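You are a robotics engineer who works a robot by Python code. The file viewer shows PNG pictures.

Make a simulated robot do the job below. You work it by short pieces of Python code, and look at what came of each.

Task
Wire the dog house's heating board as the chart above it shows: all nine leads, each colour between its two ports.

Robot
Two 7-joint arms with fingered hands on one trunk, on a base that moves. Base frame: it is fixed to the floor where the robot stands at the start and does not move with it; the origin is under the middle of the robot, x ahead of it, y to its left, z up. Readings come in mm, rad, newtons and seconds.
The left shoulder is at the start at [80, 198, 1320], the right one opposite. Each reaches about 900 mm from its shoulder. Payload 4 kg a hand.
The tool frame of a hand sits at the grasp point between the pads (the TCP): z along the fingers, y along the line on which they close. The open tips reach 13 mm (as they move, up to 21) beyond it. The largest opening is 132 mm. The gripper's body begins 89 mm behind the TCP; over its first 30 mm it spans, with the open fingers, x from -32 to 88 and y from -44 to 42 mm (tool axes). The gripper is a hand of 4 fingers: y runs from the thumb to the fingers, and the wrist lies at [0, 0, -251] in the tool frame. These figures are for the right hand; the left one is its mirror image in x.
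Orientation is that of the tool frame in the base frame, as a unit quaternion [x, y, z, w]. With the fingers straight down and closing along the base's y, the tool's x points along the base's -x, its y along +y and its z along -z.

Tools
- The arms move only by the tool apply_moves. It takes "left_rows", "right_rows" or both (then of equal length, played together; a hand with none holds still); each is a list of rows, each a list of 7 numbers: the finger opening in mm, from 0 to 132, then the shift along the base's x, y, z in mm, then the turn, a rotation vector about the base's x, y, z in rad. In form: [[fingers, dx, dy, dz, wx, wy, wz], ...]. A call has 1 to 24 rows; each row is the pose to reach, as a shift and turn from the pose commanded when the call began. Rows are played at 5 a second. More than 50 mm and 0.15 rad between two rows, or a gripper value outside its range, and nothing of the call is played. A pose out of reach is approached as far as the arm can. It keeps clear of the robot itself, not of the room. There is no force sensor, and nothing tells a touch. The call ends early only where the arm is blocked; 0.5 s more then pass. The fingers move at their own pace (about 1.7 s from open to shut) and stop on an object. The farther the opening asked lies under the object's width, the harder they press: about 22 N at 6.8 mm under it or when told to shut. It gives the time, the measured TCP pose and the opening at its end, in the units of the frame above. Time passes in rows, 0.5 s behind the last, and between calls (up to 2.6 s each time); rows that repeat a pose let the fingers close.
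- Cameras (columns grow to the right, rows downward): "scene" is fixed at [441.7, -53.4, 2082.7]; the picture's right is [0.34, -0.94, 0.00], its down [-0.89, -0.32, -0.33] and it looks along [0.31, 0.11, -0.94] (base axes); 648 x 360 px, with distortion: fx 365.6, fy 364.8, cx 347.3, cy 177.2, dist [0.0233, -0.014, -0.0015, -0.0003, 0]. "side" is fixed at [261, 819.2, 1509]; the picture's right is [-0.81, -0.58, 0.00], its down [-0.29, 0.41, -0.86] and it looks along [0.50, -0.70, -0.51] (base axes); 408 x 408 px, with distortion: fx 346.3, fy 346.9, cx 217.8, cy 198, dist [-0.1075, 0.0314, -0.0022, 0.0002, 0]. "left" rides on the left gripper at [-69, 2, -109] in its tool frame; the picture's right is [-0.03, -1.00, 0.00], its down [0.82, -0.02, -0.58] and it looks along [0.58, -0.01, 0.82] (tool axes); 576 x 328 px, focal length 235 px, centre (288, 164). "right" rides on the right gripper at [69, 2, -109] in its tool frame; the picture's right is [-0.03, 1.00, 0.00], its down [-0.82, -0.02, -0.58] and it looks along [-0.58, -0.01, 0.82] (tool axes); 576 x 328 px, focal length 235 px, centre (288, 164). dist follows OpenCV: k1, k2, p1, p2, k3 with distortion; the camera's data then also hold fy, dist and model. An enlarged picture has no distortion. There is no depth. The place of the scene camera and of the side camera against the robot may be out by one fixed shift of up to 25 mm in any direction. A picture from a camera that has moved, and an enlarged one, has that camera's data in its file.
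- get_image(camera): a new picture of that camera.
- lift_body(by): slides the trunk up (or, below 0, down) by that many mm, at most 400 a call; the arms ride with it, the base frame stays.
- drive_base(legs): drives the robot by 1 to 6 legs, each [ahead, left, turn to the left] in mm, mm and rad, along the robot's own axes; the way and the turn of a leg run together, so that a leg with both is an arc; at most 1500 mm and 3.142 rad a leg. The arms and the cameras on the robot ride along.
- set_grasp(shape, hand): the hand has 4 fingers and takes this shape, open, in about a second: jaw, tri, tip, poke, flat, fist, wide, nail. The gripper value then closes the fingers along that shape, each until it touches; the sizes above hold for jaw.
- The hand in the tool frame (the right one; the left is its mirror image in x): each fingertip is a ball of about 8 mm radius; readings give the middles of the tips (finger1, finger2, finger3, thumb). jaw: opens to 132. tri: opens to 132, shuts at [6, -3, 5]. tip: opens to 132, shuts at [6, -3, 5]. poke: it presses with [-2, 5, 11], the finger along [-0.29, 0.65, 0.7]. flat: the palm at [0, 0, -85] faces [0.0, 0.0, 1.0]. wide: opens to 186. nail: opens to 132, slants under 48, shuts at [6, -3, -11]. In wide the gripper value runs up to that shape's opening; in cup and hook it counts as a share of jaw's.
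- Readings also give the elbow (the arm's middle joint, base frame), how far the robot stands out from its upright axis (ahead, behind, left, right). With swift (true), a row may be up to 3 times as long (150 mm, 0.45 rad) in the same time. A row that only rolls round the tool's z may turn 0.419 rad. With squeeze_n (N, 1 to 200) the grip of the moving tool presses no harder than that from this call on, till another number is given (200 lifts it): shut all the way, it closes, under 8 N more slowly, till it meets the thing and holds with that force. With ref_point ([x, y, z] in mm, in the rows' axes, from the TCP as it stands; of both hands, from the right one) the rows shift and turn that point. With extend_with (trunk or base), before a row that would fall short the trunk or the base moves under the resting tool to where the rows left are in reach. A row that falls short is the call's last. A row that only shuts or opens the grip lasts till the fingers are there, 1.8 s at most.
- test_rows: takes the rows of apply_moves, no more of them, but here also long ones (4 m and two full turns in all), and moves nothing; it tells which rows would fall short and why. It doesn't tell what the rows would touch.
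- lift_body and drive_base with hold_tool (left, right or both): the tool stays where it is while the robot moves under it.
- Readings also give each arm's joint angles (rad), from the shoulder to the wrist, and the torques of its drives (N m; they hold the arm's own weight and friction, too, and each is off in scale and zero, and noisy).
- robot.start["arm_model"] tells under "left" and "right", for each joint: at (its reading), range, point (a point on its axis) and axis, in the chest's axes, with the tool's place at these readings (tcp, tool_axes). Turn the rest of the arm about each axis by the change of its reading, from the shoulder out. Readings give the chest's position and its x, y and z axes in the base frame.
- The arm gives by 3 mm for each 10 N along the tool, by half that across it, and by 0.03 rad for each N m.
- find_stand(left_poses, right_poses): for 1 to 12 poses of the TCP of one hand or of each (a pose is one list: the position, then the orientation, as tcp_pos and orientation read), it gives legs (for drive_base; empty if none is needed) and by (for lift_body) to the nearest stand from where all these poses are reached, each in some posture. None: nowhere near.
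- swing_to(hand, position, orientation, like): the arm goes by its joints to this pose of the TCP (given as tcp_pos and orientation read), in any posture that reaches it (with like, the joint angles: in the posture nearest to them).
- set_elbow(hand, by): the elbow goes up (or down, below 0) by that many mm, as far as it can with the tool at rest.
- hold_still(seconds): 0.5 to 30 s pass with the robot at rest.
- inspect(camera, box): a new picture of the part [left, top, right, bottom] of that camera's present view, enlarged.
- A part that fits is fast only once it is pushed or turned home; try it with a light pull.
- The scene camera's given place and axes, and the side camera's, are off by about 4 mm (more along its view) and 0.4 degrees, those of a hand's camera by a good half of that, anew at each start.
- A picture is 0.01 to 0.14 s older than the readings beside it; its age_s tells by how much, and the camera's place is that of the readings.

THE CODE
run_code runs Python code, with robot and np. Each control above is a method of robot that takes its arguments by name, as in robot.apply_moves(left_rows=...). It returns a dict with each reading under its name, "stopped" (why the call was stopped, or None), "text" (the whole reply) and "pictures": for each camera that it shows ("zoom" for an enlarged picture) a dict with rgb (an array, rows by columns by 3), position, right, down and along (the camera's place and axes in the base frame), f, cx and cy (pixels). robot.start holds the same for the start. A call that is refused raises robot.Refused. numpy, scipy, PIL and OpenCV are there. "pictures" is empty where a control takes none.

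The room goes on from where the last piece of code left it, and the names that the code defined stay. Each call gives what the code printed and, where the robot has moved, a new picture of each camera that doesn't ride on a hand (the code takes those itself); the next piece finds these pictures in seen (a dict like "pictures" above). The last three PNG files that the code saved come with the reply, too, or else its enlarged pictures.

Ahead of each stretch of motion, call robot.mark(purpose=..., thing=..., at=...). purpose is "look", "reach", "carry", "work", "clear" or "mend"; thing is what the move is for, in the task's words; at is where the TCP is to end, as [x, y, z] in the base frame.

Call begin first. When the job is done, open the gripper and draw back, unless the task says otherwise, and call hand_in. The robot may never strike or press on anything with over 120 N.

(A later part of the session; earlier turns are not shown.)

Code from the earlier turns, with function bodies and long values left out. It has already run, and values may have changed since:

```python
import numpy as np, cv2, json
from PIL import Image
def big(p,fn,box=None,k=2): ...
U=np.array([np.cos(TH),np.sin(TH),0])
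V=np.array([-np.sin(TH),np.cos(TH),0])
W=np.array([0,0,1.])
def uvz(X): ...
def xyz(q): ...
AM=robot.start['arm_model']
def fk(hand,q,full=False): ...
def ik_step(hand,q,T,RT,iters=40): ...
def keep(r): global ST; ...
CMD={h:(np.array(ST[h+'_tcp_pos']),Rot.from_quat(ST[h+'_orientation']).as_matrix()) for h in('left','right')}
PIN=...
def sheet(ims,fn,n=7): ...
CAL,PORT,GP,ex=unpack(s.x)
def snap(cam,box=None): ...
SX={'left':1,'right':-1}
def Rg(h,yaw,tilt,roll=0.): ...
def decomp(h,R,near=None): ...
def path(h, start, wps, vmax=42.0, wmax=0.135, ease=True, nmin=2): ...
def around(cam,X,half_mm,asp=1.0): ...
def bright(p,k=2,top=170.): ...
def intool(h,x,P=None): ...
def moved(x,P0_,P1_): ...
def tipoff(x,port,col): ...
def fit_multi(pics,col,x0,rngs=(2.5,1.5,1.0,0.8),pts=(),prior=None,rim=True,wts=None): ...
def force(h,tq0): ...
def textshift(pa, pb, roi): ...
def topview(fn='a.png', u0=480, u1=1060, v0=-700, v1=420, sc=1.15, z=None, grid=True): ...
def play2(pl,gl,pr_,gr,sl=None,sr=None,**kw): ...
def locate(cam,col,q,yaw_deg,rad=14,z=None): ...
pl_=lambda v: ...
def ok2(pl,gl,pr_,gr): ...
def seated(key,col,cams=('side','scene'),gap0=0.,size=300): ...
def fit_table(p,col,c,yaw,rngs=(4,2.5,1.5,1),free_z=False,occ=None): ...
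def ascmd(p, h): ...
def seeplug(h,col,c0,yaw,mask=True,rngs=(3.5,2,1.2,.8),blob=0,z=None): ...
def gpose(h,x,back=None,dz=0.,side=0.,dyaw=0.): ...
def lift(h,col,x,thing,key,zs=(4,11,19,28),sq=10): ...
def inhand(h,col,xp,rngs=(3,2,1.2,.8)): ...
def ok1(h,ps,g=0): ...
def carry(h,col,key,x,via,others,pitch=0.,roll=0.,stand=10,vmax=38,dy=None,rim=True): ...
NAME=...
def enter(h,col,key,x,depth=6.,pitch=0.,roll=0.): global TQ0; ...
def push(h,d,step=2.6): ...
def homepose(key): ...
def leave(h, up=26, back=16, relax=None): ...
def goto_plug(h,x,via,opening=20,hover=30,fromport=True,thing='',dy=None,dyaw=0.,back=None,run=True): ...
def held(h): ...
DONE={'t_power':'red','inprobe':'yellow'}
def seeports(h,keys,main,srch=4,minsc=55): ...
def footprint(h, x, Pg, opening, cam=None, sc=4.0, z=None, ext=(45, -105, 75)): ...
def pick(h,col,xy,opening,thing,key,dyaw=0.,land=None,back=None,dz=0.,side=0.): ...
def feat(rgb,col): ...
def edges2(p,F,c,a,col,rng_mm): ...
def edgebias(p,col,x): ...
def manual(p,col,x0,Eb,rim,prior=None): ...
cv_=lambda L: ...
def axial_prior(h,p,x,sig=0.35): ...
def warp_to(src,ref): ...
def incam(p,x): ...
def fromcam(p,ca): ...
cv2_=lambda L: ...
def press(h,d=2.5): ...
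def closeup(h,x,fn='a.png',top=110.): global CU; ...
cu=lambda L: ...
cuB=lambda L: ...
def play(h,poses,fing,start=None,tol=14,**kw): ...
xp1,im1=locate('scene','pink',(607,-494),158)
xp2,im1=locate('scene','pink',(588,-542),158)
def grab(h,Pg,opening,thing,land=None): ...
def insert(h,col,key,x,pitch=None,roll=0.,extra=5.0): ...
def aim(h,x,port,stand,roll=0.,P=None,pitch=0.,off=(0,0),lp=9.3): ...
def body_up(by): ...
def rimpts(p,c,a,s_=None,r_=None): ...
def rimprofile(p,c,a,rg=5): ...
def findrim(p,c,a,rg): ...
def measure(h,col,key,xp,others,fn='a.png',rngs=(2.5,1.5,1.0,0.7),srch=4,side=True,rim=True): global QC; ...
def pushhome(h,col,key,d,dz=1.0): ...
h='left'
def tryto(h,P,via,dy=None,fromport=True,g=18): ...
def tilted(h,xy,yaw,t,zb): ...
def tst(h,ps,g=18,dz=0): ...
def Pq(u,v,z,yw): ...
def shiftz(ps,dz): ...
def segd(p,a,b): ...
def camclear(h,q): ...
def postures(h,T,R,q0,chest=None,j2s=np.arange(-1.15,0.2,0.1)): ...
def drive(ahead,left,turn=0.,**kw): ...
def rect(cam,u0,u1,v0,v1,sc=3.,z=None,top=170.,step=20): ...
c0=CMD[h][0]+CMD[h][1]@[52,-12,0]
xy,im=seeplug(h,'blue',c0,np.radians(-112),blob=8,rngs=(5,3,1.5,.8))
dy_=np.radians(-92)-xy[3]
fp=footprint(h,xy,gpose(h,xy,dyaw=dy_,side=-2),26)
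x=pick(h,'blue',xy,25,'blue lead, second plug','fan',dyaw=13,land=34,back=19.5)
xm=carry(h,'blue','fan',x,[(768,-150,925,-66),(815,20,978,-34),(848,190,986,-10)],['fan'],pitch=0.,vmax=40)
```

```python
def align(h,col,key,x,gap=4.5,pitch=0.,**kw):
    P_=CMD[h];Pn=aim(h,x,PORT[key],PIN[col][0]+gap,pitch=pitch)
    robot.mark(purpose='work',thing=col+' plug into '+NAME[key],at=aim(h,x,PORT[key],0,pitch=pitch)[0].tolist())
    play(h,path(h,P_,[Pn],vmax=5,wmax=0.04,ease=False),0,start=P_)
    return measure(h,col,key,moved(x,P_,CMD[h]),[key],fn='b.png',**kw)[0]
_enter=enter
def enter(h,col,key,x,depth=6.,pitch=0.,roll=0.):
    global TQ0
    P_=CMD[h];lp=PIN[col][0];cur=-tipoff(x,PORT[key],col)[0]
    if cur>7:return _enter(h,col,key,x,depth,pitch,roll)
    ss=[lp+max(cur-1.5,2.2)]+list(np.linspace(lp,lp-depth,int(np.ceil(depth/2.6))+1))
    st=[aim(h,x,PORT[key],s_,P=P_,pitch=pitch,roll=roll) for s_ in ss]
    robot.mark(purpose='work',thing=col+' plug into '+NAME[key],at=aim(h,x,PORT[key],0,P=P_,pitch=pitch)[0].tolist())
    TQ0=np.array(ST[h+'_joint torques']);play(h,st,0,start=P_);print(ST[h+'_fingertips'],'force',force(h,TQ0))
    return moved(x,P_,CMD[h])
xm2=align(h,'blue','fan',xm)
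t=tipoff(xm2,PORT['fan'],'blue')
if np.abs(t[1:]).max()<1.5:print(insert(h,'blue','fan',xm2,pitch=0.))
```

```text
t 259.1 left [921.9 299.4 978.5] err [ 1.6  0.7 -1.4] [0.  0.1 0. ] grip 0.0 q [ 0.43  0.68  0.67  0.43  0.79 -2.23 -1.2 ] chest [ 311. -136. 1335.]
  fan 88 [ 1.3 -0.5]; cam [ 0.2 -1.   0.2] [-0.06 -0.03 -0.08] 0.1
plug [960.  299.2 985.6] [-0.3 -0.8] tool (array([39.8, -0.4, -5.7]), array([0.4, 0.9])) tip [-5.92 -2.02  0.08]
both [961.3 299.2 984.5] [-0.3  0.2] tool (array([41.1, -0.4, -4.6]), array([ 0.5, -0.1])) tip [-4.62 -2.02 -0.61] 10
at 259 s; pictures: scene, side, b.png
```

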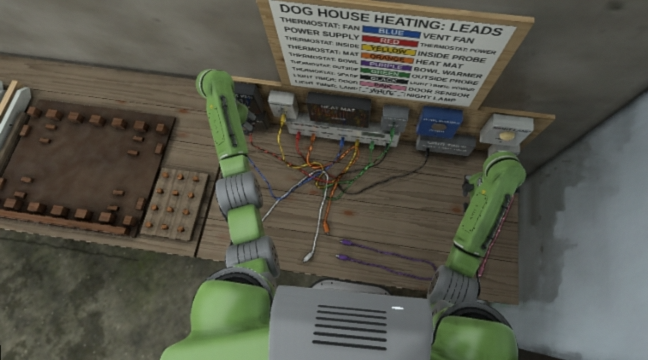

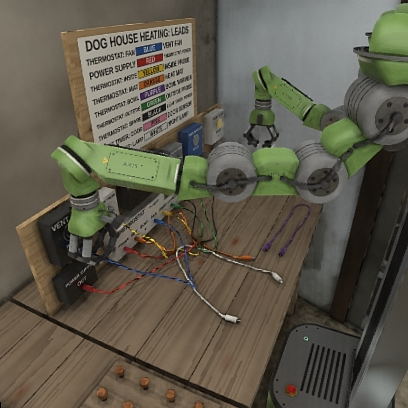

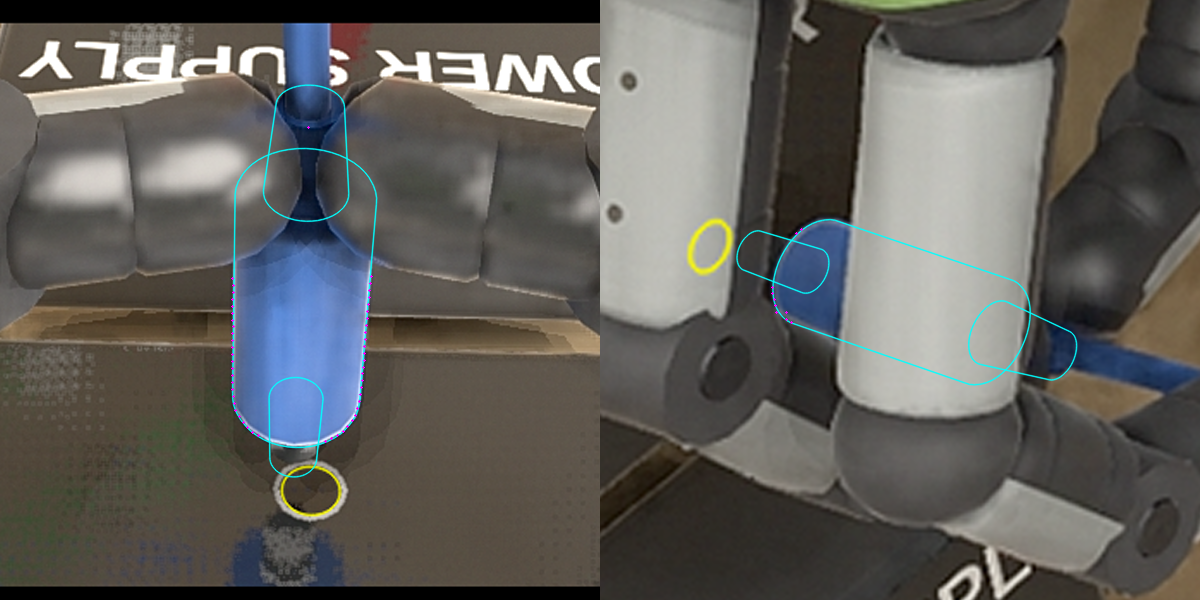

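```python
xm3=xm2.copy();xm3[:3]+=V*0.9+W*0.2
print(insert(h,'blue','fan',xm3,pitch=0.))
```

```text
t 260.2 left [928.  301.9 979.7] err [ 0.2  2.1 -0.8] [ 0.  -0.1  0.1] grip 0.0 q [ 0.42  0.73  0.62  0.41  0.78 -2.2  -1.21] chest [ 310. -136. 1335.]
[[-18.3, 6.4, -9.2], [18.3, 7.9, -11.0], [18.0, -8.9, -11.3], [-18.1, -8.3, -10.6]] force [ 2.7  0.3 -0.9]
t 261.8 left [938.5 302.6 979.8] err [-0.7  3.  -1.7] [0.  0.  0.2] grip 0.0 q [ 0.42  0.81  0.54  0.39  0.75 -2.15 -1.23] chest [ 308. -137. 1336.]
force [10.7  0.4 -0.4]
True
at 262 s; pictures: scene, side, a.png
```

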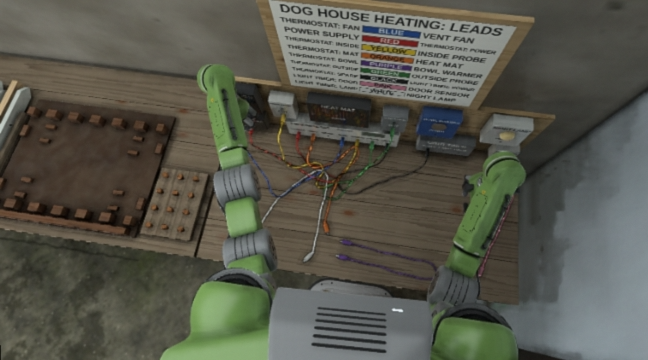

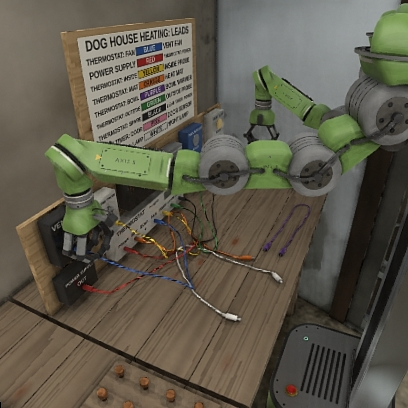

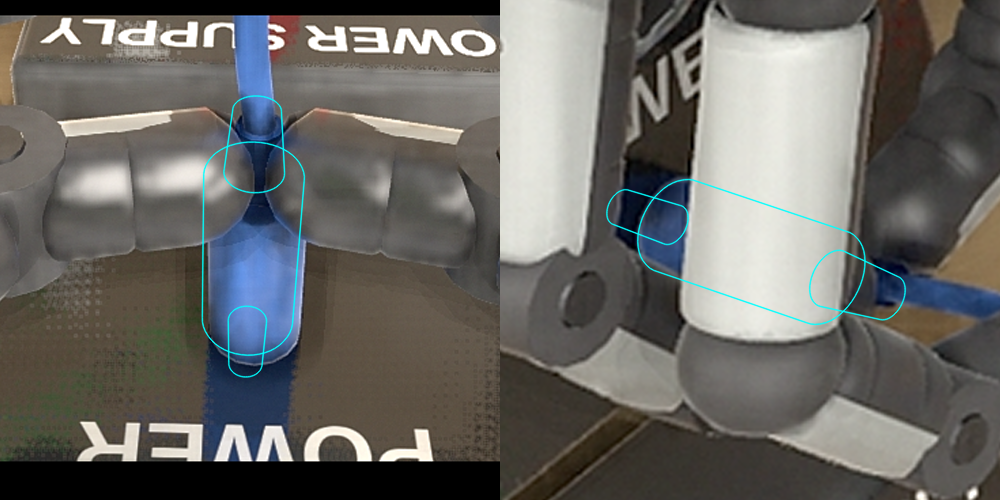

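```python
pa,pb=press(h,1.5)
DONE['fan']='blue'
topview('a.png')
p=around('side',xyz([740,60,830]),250);Image.fromarray(cv2.resize(bright(p,1,170.),None,fx=2.6,fy=2.6,interpolation=cv2.INTER_CUBIC)).save('b.png')
```

```text
t 262.2 left [938.7 302.8 979.6] err [-2.   3.1 -1.9] [0.  0.  0.2] grip 0.0 q [ 0.42  0.82  0.53  0.38  0.74 -2.15 -1.23] chest [ 307. -138. 1336.]
[[-18.3, 6.4, -9.2], [18.0, 7.7, -11.4], [18.0, -8.9, -11.3], [-17.9, -7.2, -9.9]] force [12.7  0.1  0.1]
panel moved mm -0.25 (np.int64(-2), np.int64(1), np.float32(0.9876854))
at 262 s; pictures: scene, side, a.png, b.png
```

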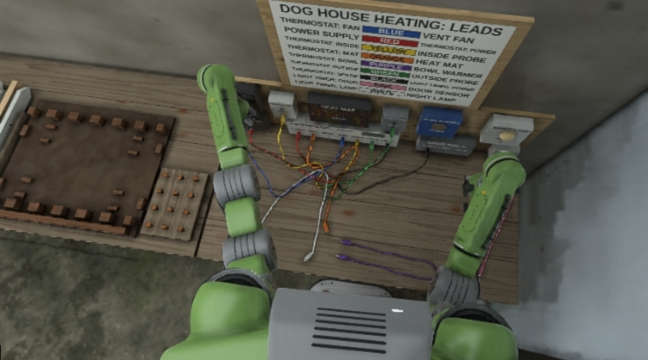

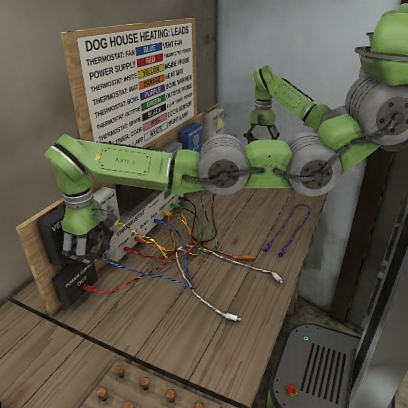

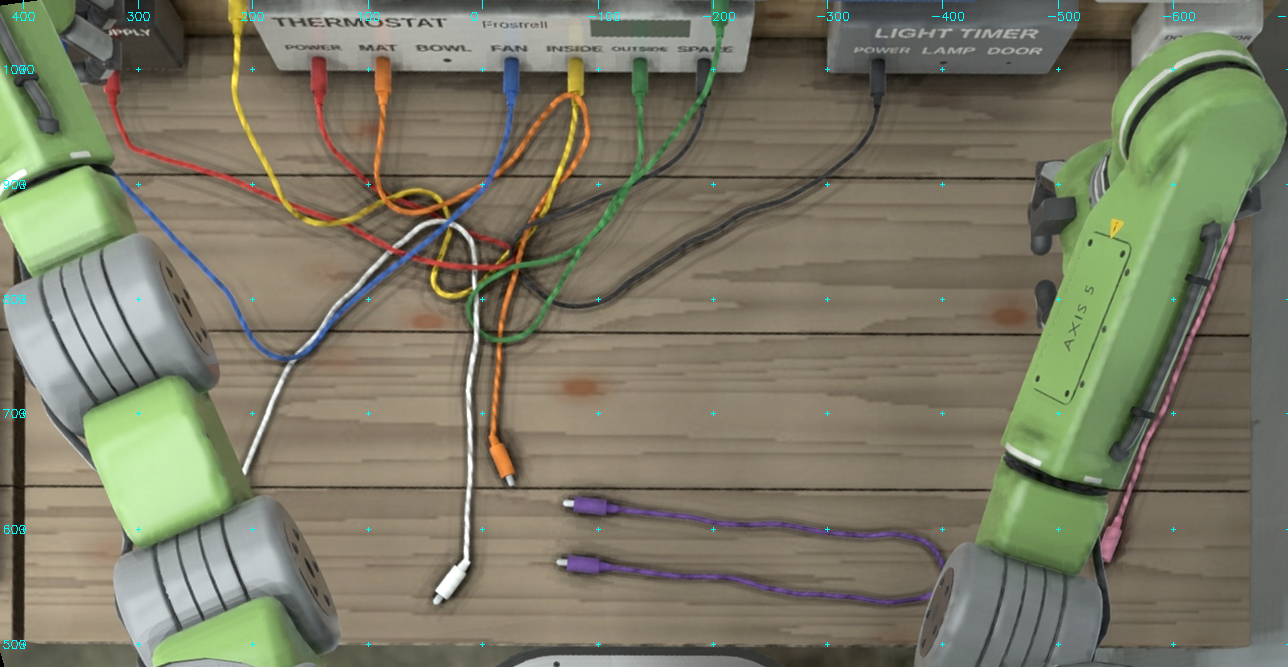

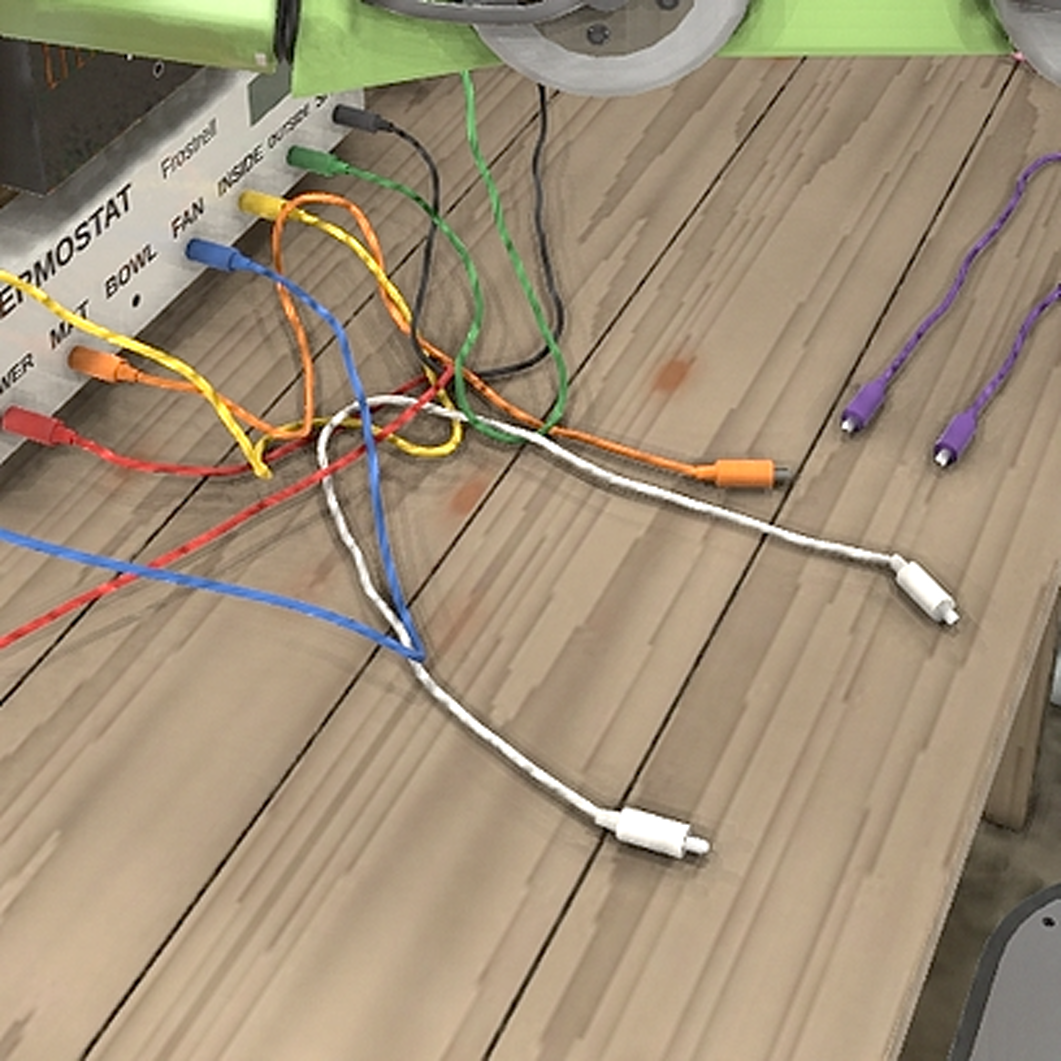

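```python
def emu(h,q,ps,chest=None,sub=3,w=None):
    c=np.array(ST['chest position']) if chest is None else chest;Cx=np.array(ST['chest axes']).T;q=np.array(q,float);out=[]
    for T,R in ps:
        q,e=ik_step(h,q,Cx.T@(T-c),Cx.T@R,30);out.append((q.copy(),e))
    return out
def edge(h,q):
    T,R,pts,axs=fk(h,q,True);s=1 if h=='left' else -1
    return round(s*pts[2][1]-55*abs(axs[2][1])-62*abs(axs[2][0])),round(pts[2][0])
ch=xyz([308,-139,1337])
tests=[([-0.44,0.74,0.64,0.35,0.66,-2.05,-0.46],Pq(937,-194,975,0),[Pq(840,-140,972,-14),Pq(765,-68,918,-40),Pq(690,-15,872,-64),Pq(637,12,848,-81)],[-0.18,-0.8,1.02,1.59,0.82,-2.27,-1.98]),
([-0.17,-0.79,1.,1.58,0.8,-2.24,-2.],Pq(640,12,842,-81),[Pq(668,4,872,-82),Pq(722,-30,886,-85),Pq(738,-120,888,-90),Pq(728,-265,884,-92)],[-0.76,0.02,0.95,0.82,0.81,-2.26,-1.6]),
([-0.68,-0.02,0.89,0.86,0.74,-2.14,-1.68],Pq(740,-230,846,-88),[Pq(768,-150,925,-66),Pq(815,20,978,-34),Pq(848,190,986,-10),Pq(916,301,979,0)],[0.44,0.6,0.73,0.49,0.81,-2.22,-1.2])]
for q0,P0,wp,q1 in tests:
    o=emu('left',q0,path('left',P0,wp,vmax=10),ch);print(o[-1][0].round(2),q1)
for q in ([0.127,-0.609,1.379,1.189,1.066,-2.595,-0.323],[0.201,-0.695,1.232,1.388,0.981,-2.492,-0.384],[0.293,-0.71,1.0,1.534,0.848,-2.302,-0.6],[0.25,-0.66,1.02,1.43,0.8,-2.23,-0.31]):print(edge('left',np.array(q)))
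print(edge('right',np.array(ST['right_joint angles'])),ST['right_joint angles'],AM['right']['range'])
r=robot.test_rows(right_rows=[[18,0,0,-10,0,0,0]]);print({k:v for k,v in r.items() if k!='pictures'})
```

```text
[-0.18 -0.82  1.04  1.57  0.81 -2.25 -1.99] [-0.18, -0.8, 1.02, 1.59, 0.82, -2.27, -1.98]
[-0.76  0.03  0.93  0.83  0.81 -2.25 -1.61] [-0.76, 0.02, 0.95, 0.82, 0.81, -2.26, -1.6]
[ 0.43  0.67  0.68  0.42  0.79 -2.22 -1.21] [0.44, 0.6, 0.73, 0.49, 0.81, -2.22, -1.2]
(122, -17)
(109, -27)
(95, -26)
(103, -21)
(108, 13) [0.288, -0.415, 1.684, 0.726, 2.033, 2.653, -1.487] [[-1.8675, 1.8675], [-1.15192, 2.16421], [-0.45379, 1.65806], [0.03491, 2.56563], [-2.86234, 2.86234], [-2.86234, 2.86234], [-3.00197, 3.00197]]
{'stopped': None, 'text': 'every row is in reach\nright fingertips at the last pose, as now bent (base frame): [[832.0, -307.0, 1008.0], [822.0, -272.0, 1007.0], [854.0, -263.0, 1007.0], [865.0, -298.0, 1007.0]]', 'every row is in reach': '', 'right fingertips at the last pose, as now bent (base frame)': [[832.0, -307.0, 1008.0], [822.0, -272.0, 1007.0], [854.0, -263.0, 1007.0], [865.0, -298.0, 1007.0]]}
at 262 s; pictures: scene, side
```

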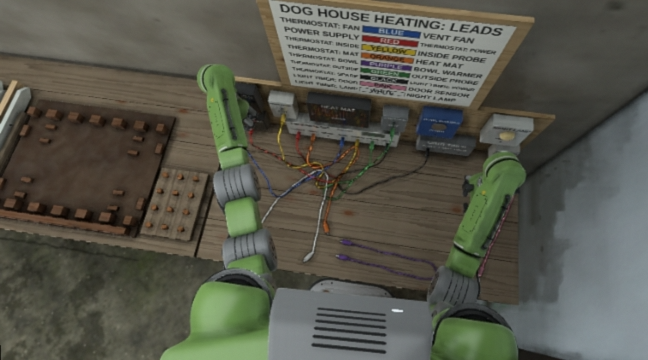

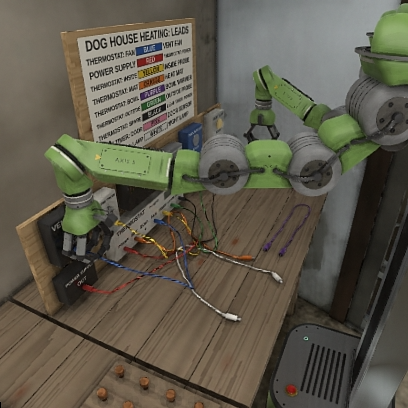

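```python
def Pr(u,v,z,yw):return xyz([u,v,z]),Rg('right',np.radians(yw),0)
def check(h,q0,P0,wps,chest=None,ps=None):
    ps=ps or path(h,P0,wps,vmax=15);o=emu(h,q0,ps,chest);lo,hi=np.array(AM[h]['range']).T
    Q=np.array([a for a,e in o]);E=max(e for a,e in o);ed=min(edge(h,q)[0] for q in Q);cc=min(camclear(h,q)[0] for q in Q)
    m=np.minimum(Q-lo,hi-Q).min(0)
    return Q[-1],f'err {E*300:.0f} edge {ed} cam {cc:.0f} margins {m.round(2)} end {Q[-1].round(2)}'
qR=np.clip(ST['right_joint angles'],*np.array(AM['right']['range']).T)
xw1,i1=locate('side','white',(612,218),185,rad=20);xw2,i2=locate('side','white',(552,28),142,rad=20);sheet([i1,i2],'a.png')
print(uvz(xp1[:3]),np.degrees(xp1[3]),uvz(xp2[:3]),np.degrees(xp2[3]))
for sv,cz in((-80,1320),(-50,1336),(-50,1300),(-15,1300)):
    ch=xyz([308,sv,cz]);print('stand',sv,cz)
    P0=(CMD['right'][0]+V*(sv+138)+W*(cz-1336),CMD['right'][1])
    q,s=check('right',qR,P0,[Pr(730,-100,930,135),Pr(680,130,880,172),Pr(650,221,848,185),Pr(650,221,818,185)],ch);print(' white1',s)
    q,s=check('right',q,Pr(650,221,818,185),[Pr(660,200,880,175),Pr(720,-50,920,110),Pr(830,-300,900,30),Pr(896,-390,860,0),Pr(940,-390,860,0)],ch);print(' l_lamp',s)
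    q,s=check('right',q,Pr(940,-390,860,0),[Pr(860,-400,885,35),Pr(740,-480,870,105),Pr(641,-508,848,158),Pr(641,-508,818,158)],ch);print(' pink1',s)
    q,s=check('right',q,Pr(641,-508,818,158),[Pr(650,-508,860,150),Pr(780,-470,885,70),Pr(896,-445,860,0),Pr(940,-445,860,0)],ch);print(' l_door',s)
    q,s=check('right',q,Pr(940,-445,860,0),[Pr(860,-450,885,35),Pr(740,-520,870,105),Pr(622,-557,848,158),Pr(622,-557,818,158)],ch);print(' pink2',s)
```

```text
side white [617.4 209.5 826.4] 183.5 rms 0.04 106
side white [553.2  28.4 826.4] 142.8 rms 0.12 101
[ 606.0020348  -494.39501936  826.39989271] 158.07334824184076 [ 586.50056952 -542.68902932  826.40013804] 158.0736795349153
stand -80 1320
 white1 err 0 edge 28 cam 153 margins [0.78 0.59 0.   0.4  0.28 0.19 1.5 ] end [-1.09  0.65  0.4   0.43  2.59  1.78 -1.13]
 l_lamp err 0 edge 31 cam 117 margins [0.78 0.8  0.39 0.41 0.29 0.28 1.86] end [0.2  0.64 0.31 0.71 2.45 2.05 0.68]
 pink1 err 0 edge 49 cam 129 margins [1.14 0.51 0.28 0.71 0.42 0.48 0.35] end [ 0.73 -0.61  1.28  1.01  2.44  2.06 -2.62]
 l_door err 0 edge 50 cam 128 margins [1.14 0.52 0.29 0.61 0.38 0.47 0.38] end [0.29 0.74 0.24 0.65 2.49 1.99 0.62]
 pink2 err 0 edge 50 cam 133 margins [1.   0.62 0.32 0.65 0.4  0.51 0.21] end [ 0.86 -0.5   1.24  0.94  2.44  2.07 -2.75]
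stand -50 1336
 white1 err 0 edge 51 cam 154 margins [0.81 0.58 0.   0.46 0.29 0.2  1.5 ] end [-1.06  0.47  0.54  0.49  2.57  1.81 -1.17]
 l_lamp err 0 edge 53 cam 123 margins [0.81 0.74 0.39 0.47 0.3  0.36 1.82] end [0.25 0.69 0.28 0.62 2.51 1.94 0.69]
 pink1 err 0 edge 55 cam 136 margins [1.08 0.62 0.33 0.62 0.37 0.59 0.33] end [ 0.79 -0.5   1.23  0.9   2.48  1.99 -2.64]
 l_door err 0 edge 56 cam 135 margins [1.08 0.63 0.34 0.48 0.3  0.57 0.36] end [0.34 0.83 0.17 0.52 2.56 1.84 0.65]
 pink2 err 0 edge 61 cam 140 margins [0.95 0.73 0.37 0.53 0.33 0.63 0.21] end [ 0.91 -0.39  1.19  0.82  2.49  1.98 -2.76]
stand -50 1300
 white1 err 0 edge 57 cam 153 margins [0.81 0.57 0.   0.52 0.36 0.17 1.48] end [-1.06  0.42  0.62  0.56  2.5   1.96 -1.24]
 l_lamp err 0 edge 58 cam 113 margins [0.81 0.74 0.3  0.53 0.38 0.17 1.74] end [0.25 0.69 0.26 0.77 2.41 2.13 0.59]
 pink1 err 0 edge 53 cam 126 margins [1.08 0.61 0.29 0.76 0.47 0.38 0.23] end [ 0.79 -0.52  1.27  0.99  2.39  2.15 -2.73]
 l_door err 0 edge 55 cam 125 margins [1.08 0.62 0.3  0.65 0.41 0.37 0.27] end [0.34 0.81 0.16 0.69 2.46 2.04 0.55]
 pink2 err 0 edge 62 cam 131 margins [0.95 0.74 0.37 0.7  0.44 0.41 0.1 ] end [ 0.91 -0.39  1.19  0.94  2.39  2.16 -2.86]
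stand -15 1300
 white1 err 0 edge 83 cam 154 margins [0.84 0.54 0.   0.6  0.4  0.18 1.45] end [-1.03  0.24  0.78  0.64  2.46  2.03 -1.31]
 l_lamp err 0 edge 84 cam 116 margins [0.84 0.66 0.25 0.61 0.42 0.18 1.67] end [0.31 0.75 0.22 0.7  2.44 2.07 0.56]
 pink1 err 0 edge 63 cam 130 margins [1.01 0.73 0.33 0.7  0.45 0.42 0.18] end [ 0.85 -0.4   1.23  0.89  2.4   2.14 -2.78]
 l_door err 0 edge 65 cam 129 margins [1.01 0.74 0.34 0.55 0.36 0.42 0.22] end [0.39 0.92 0.09 0.59 2.51 1.95 0.54]
 pink2 err 0 edge 78 cam 135 margins [0.9  0.87 0.42 0.61 0.39 0.46 0.07] end [ 0.97 -0.26  1.14  0.84  2.4   2.13 -2.89]
at 262 s; pictures: a.png
```

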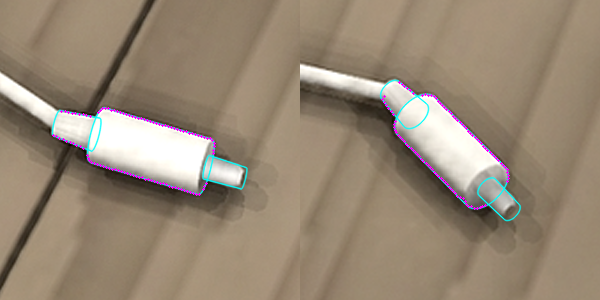

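```python
h='left'
pre,w0=leave(h,up=22,back=26)
wp=[w0,Pq(800,370,1000,0),Pq(620,490,985,8),Pq(440,530,965,15)]
ps=pre+path(h,pre[-1],wp,vmax=44)
print(len(ps),tst(h,ps),check(h,ST['left_joint angles'],CMD[h],wp)[1])
robot.mark(purpose='clear',thing='blue plug just seated; left arm out of the right arm\'s way',at=wp[-1][0].tolist())
if play(h,ps,18,start=CMD[h]):
    sheet(seated('fan','blue')+seated('psu','red')+seated('t_fan','blue'),'a.png')
    for sv,dz in((-50,0),(-30,-26),(-15,-36)):
        d=V*(-138-sv)-W*dz;P0=CMD['right']
        wp=[Pr(730,-100,930,135),Pr(680,130,880,172),Pr(655,212,848,184),Pr(655,212,818,184)]
        print(sv,tst('right',path('right',P0,[(T+d,R) for T,R in wp])))
ST['chest position']
```

```text
17 every row is in reach /17 err 0 edge 129 cam 120 margins [0.41 1.2  0.49 0.35 1.81 0.28 1.28] end [ 1.46  0.06  1.1   0.8   1.04 -2.57 -1.73]
t 266.1 left [441.7 531.3 963.7] err [ 1.7  1.3 -1.3] [-0.1 -0.  -0. ] grip 17.7 q [ 1.46  0.06  1.09  0.82  1.05 -2.58 -1.71] chest [ 308. -137. 1335.]
fan blue [('side', np.float64(-0.7), [0.4, -0.4], 93), ('scene', np.float64(-0.9), [-1.1, -0.2], 100)]
psu red [('side', np.float64(0.2), [4.4, -0.9], 95), ('scene', np.float64(-0.6), [2.3, 1.1], 98)]
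t_fan blue [('side', np.float64(-0.2), [-1.0, 0.8], 104), ('scene', np.float64(-0.2), [-0.5, -2.1], 104)]
-50 every row is in reach /17
-30 every row is in reach /16
-15 every row is in reach /16
at 266 s; pictures: scene, side, a.png
```

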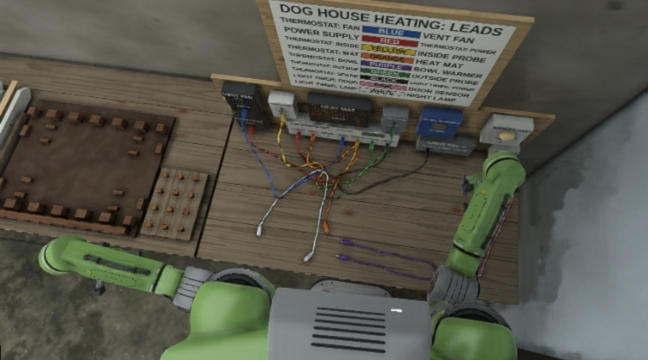

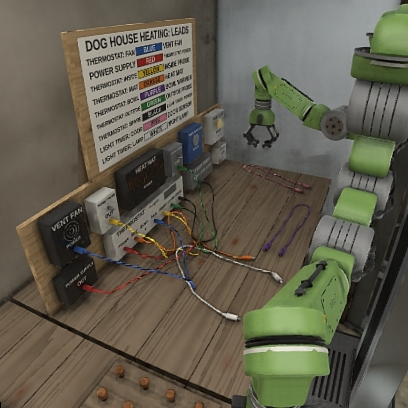

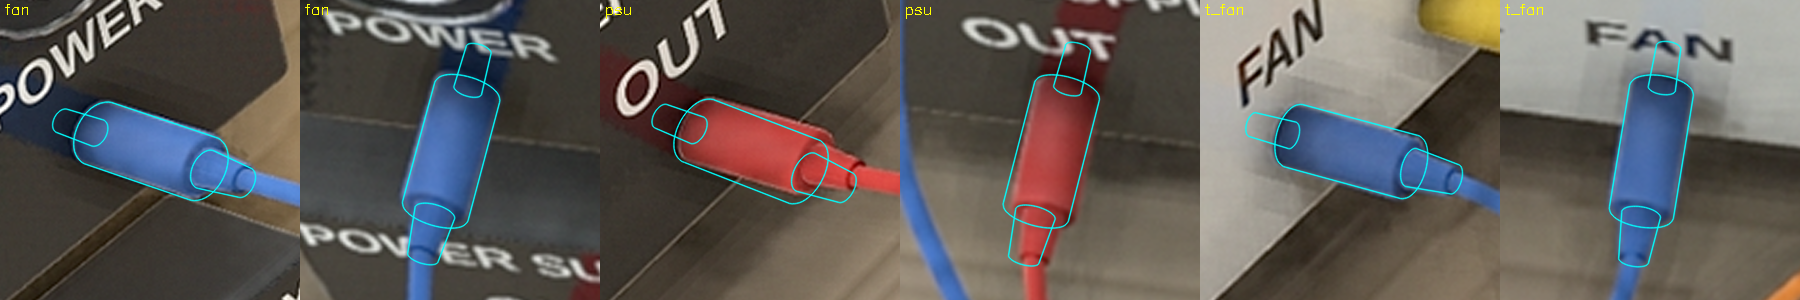

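```python
h='right'
Pg=gpose(h,xw1,back=19.5,dz=-0.8,dyaw=np.radians(-8))
robot.mark(purpose='reach',thing='white lead, first plug',at=Pg[0].tolist())
drive(0,102)
wp=[Pr(735,-110,945,130),Pr(685,110,885,160),(Pg[0]+W*30,Pg[1])]
ps=path(h,CMD[h],wp,vmax=42)
print(len(ps),tst(h,ps+[Pg]),check(h,np.clip(ST['right_joint angles'],*np.array(AM['right']['range']).T),CMD[h],wp)[1])
if ok1(h,ps+[Pg],22) and play(h,ps,22,start=CMD[h]):
    xy,im=seeplug(h,'white',xw1[:3],xw1[3])
    fp=footprint(h,xy,gpose(h,xy,dyaw=np.radians(-8)),22)
    sheet([cv2.resize(im,(600,600)),fp],'a.png')
```

```text
None [306.4, 28.4, 0.205] [ 308.  -32. 1334.] [('left', array([443.4, 635.6, 962.6])), ('right', array([ 768.1, -344.4, 1007.2]))]
16 every row is in reach /17 err 0 edge 76 cam 154 margins [0.84 0.58 0.   0.58 0.38 0.19 1.5 ] end [-1.03  0.28  0.74  0.61  2.48  2.   -1.13]
t 272.3 right [655.  206.3 846.1] err [ 0.2 -3.  -1. ] [ 0.   0.1 -0.1] grip 21.0 q [-1.02  0.27  0.72  0.68  2.45  2.06 -1.16] chest [ 308.  -34. 1326.]
right white [615.7 212.3 826.6] [183.6   0.2] res 0.08 101 tool (array([39.2,  0.1, 20.5]), array([ 8.1, -0.2]))
at 272 s; pictures: scene, side, a.png
```

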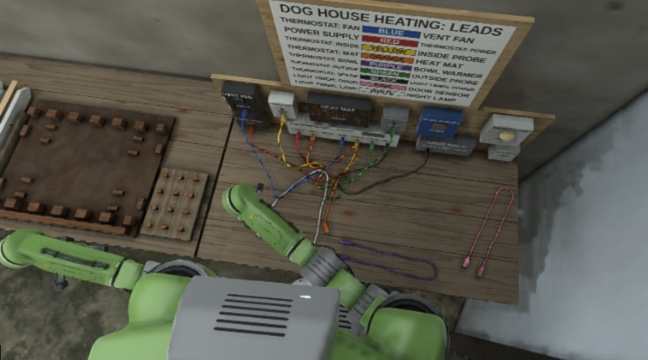

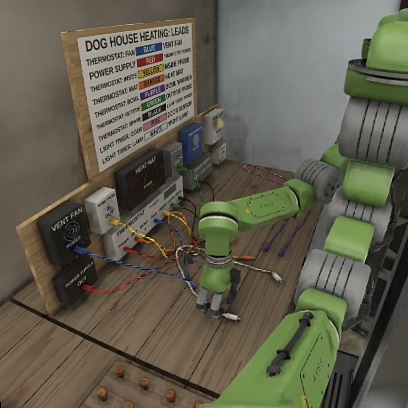

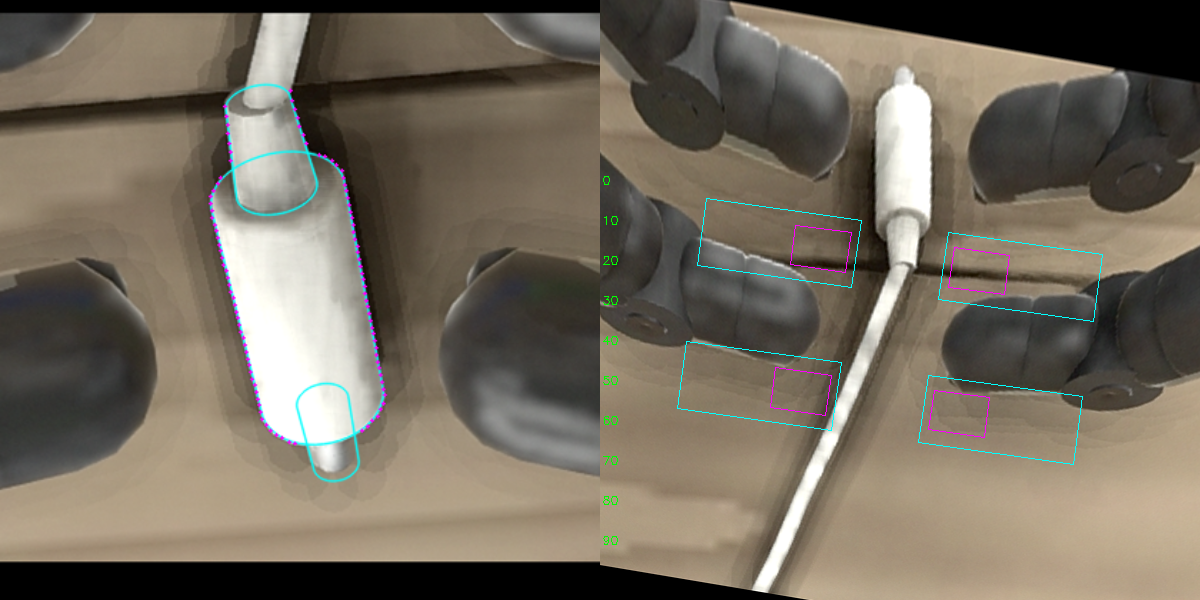

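```python
x=pick(h,'white',xy,25,'white lead, first plug','l_lamp',dyaw=-13,back=19.5,dz=-0.4)
```

```text
t 275.1 right [653.  206.8 818.2] err [ 0.  -3.8  0.7] [-0.2  0.2 -0.1] grip 1.4 q [-1.03  0.31  0.62  0.67  2.5   1.96 -1.02] chest [ 308.  -34. 1326.]
[[17.9, 6.2, -9.9], [-18.2, 10.2, -12.5], [-18.6, -10.0, -12.2], [19.2, -9.0, -9.9]]
right white [614.8 217.2 826.5] [170.7   0. ] res 0.01 58 tool (array([38.7, -0.3, -9. ]), array([ 0.1, -0. ]))
t 276.5 right [653.8 207.6 844.5] err [ 0.8 -3.  -1. ] [-0.1  0.1  0.1] grip 0.0 q [-1.03  0.28  0.7   0.69  2.45  2.06 -1.08] chest [ 309.  -34. 1326.]
[[17.9, 6.2, -9.9], [-17.4, 9.4, -12.0], [-18.1, -9.5, -11.3], [19.2, -9.0, -9.9]]
in hand (array([47.1, -0.9, -0.1]), array([ 1.3, -4.6])) [172.    4.6] 44
at 277 s; pictures: scene, side, b.png, a.png
```

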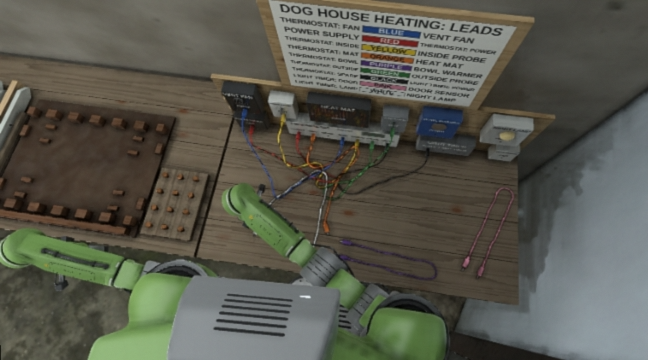

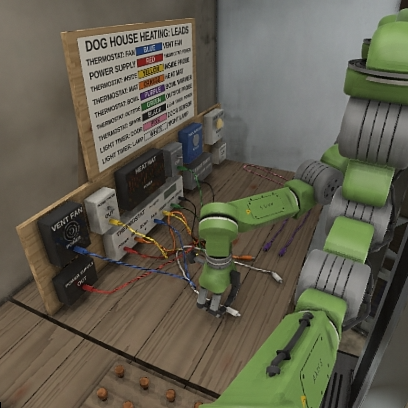

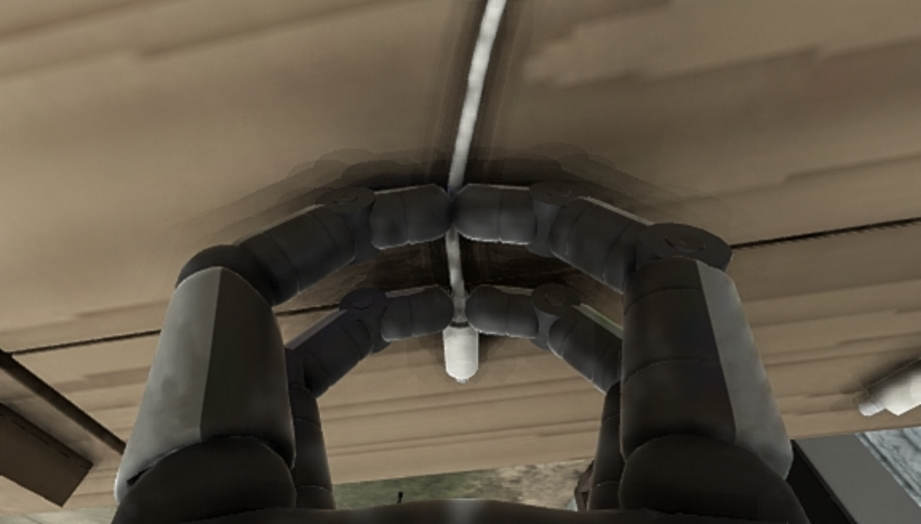

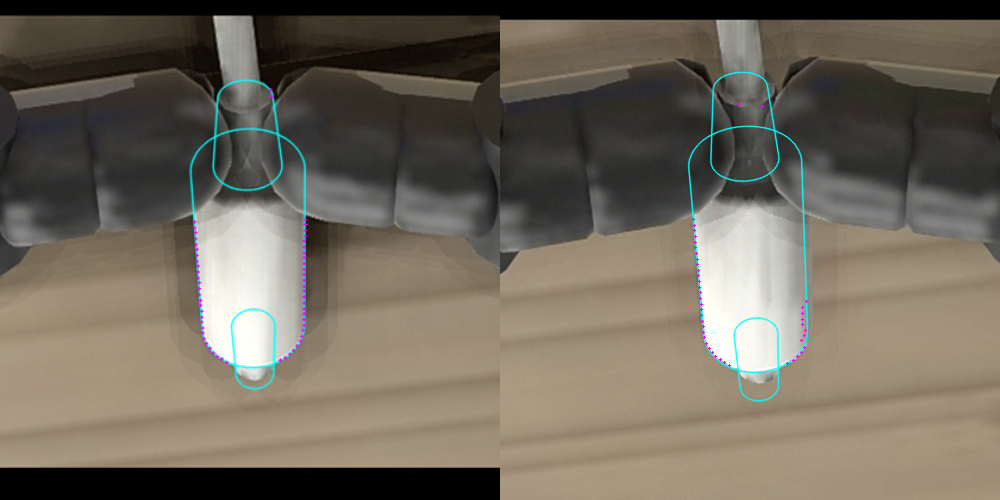

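```python
def fromtool(h,t,yaw=0.,pitch=0.):
    T,R=CMD[h];return np.r_[T+R@np.array([SX[h]*t[0],t[1],t[2]]),decomp(h,R)[0]+np.radians(yaw),np.radians(pitch)]
x=fromtool(h,(39.5,-0.3,-7.5));print(intool(h,x,CMD[h]))
P_=CMD[h]
wp=[Pr(648,140,885,148),Pr(665,-10,915,108),Pr(715,-200,915,62)]
ps=path(h,P_,wp,vmax=34,wmax=0.13)
print(len(ps),tst(h,ps,0),check(h,ST['right_joint angles'],P_,wp)[1])
robot.mark(purpose='carry',thing='white lead to light timer: lamp',at=(PORT['l_lamp']-U*50-W*7).tolist())
if ok1(h,ps) and play(h,ps,0,start=P_):
    x=moved(x,P_,CMD[h]);big(snap(h),'c.png',k=1.6);print(ST[h+'_fingertips'])
    topview('a.png')
    p=around('side',xyz([780,0,840]),250);Image.fromarray(cv2.resize(bright(p,1,170.),None,fx=2.6,fy=2.6,interpolation=cv2.INTER_CUBIC)).save('b.png')
```

```text
(array([39.5, -0.3, -7.5]), array([-0.,  0.]))
16 every row is in reach /16 err 0 edge 79 cam 127 margins [0.84 0.53 0.41 0.67 0.43 0.22 1.95] end [-0.1  -0.58  1.23  1.35  2.04  2.65 -0.51]
t 280.9 right [ 715.3 -203.4  914.9] err [ 0.3 -3.4 -0.1] [-0.2  0.2  0.2] grip 0.0 q [-0.09 -0.59  1.23  1.35  2.05  2.63 -0.51] chest [ 309.  -34. 1330.]
[[17.5, 5.4, -10.0], [-18.1, 7.4, -12.8], [-18.1, -9.4, -11.6], [18.6, -8.4, -10.4]]
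at 281 s; pictures: scene, side, c.png, a.png, b.png
```

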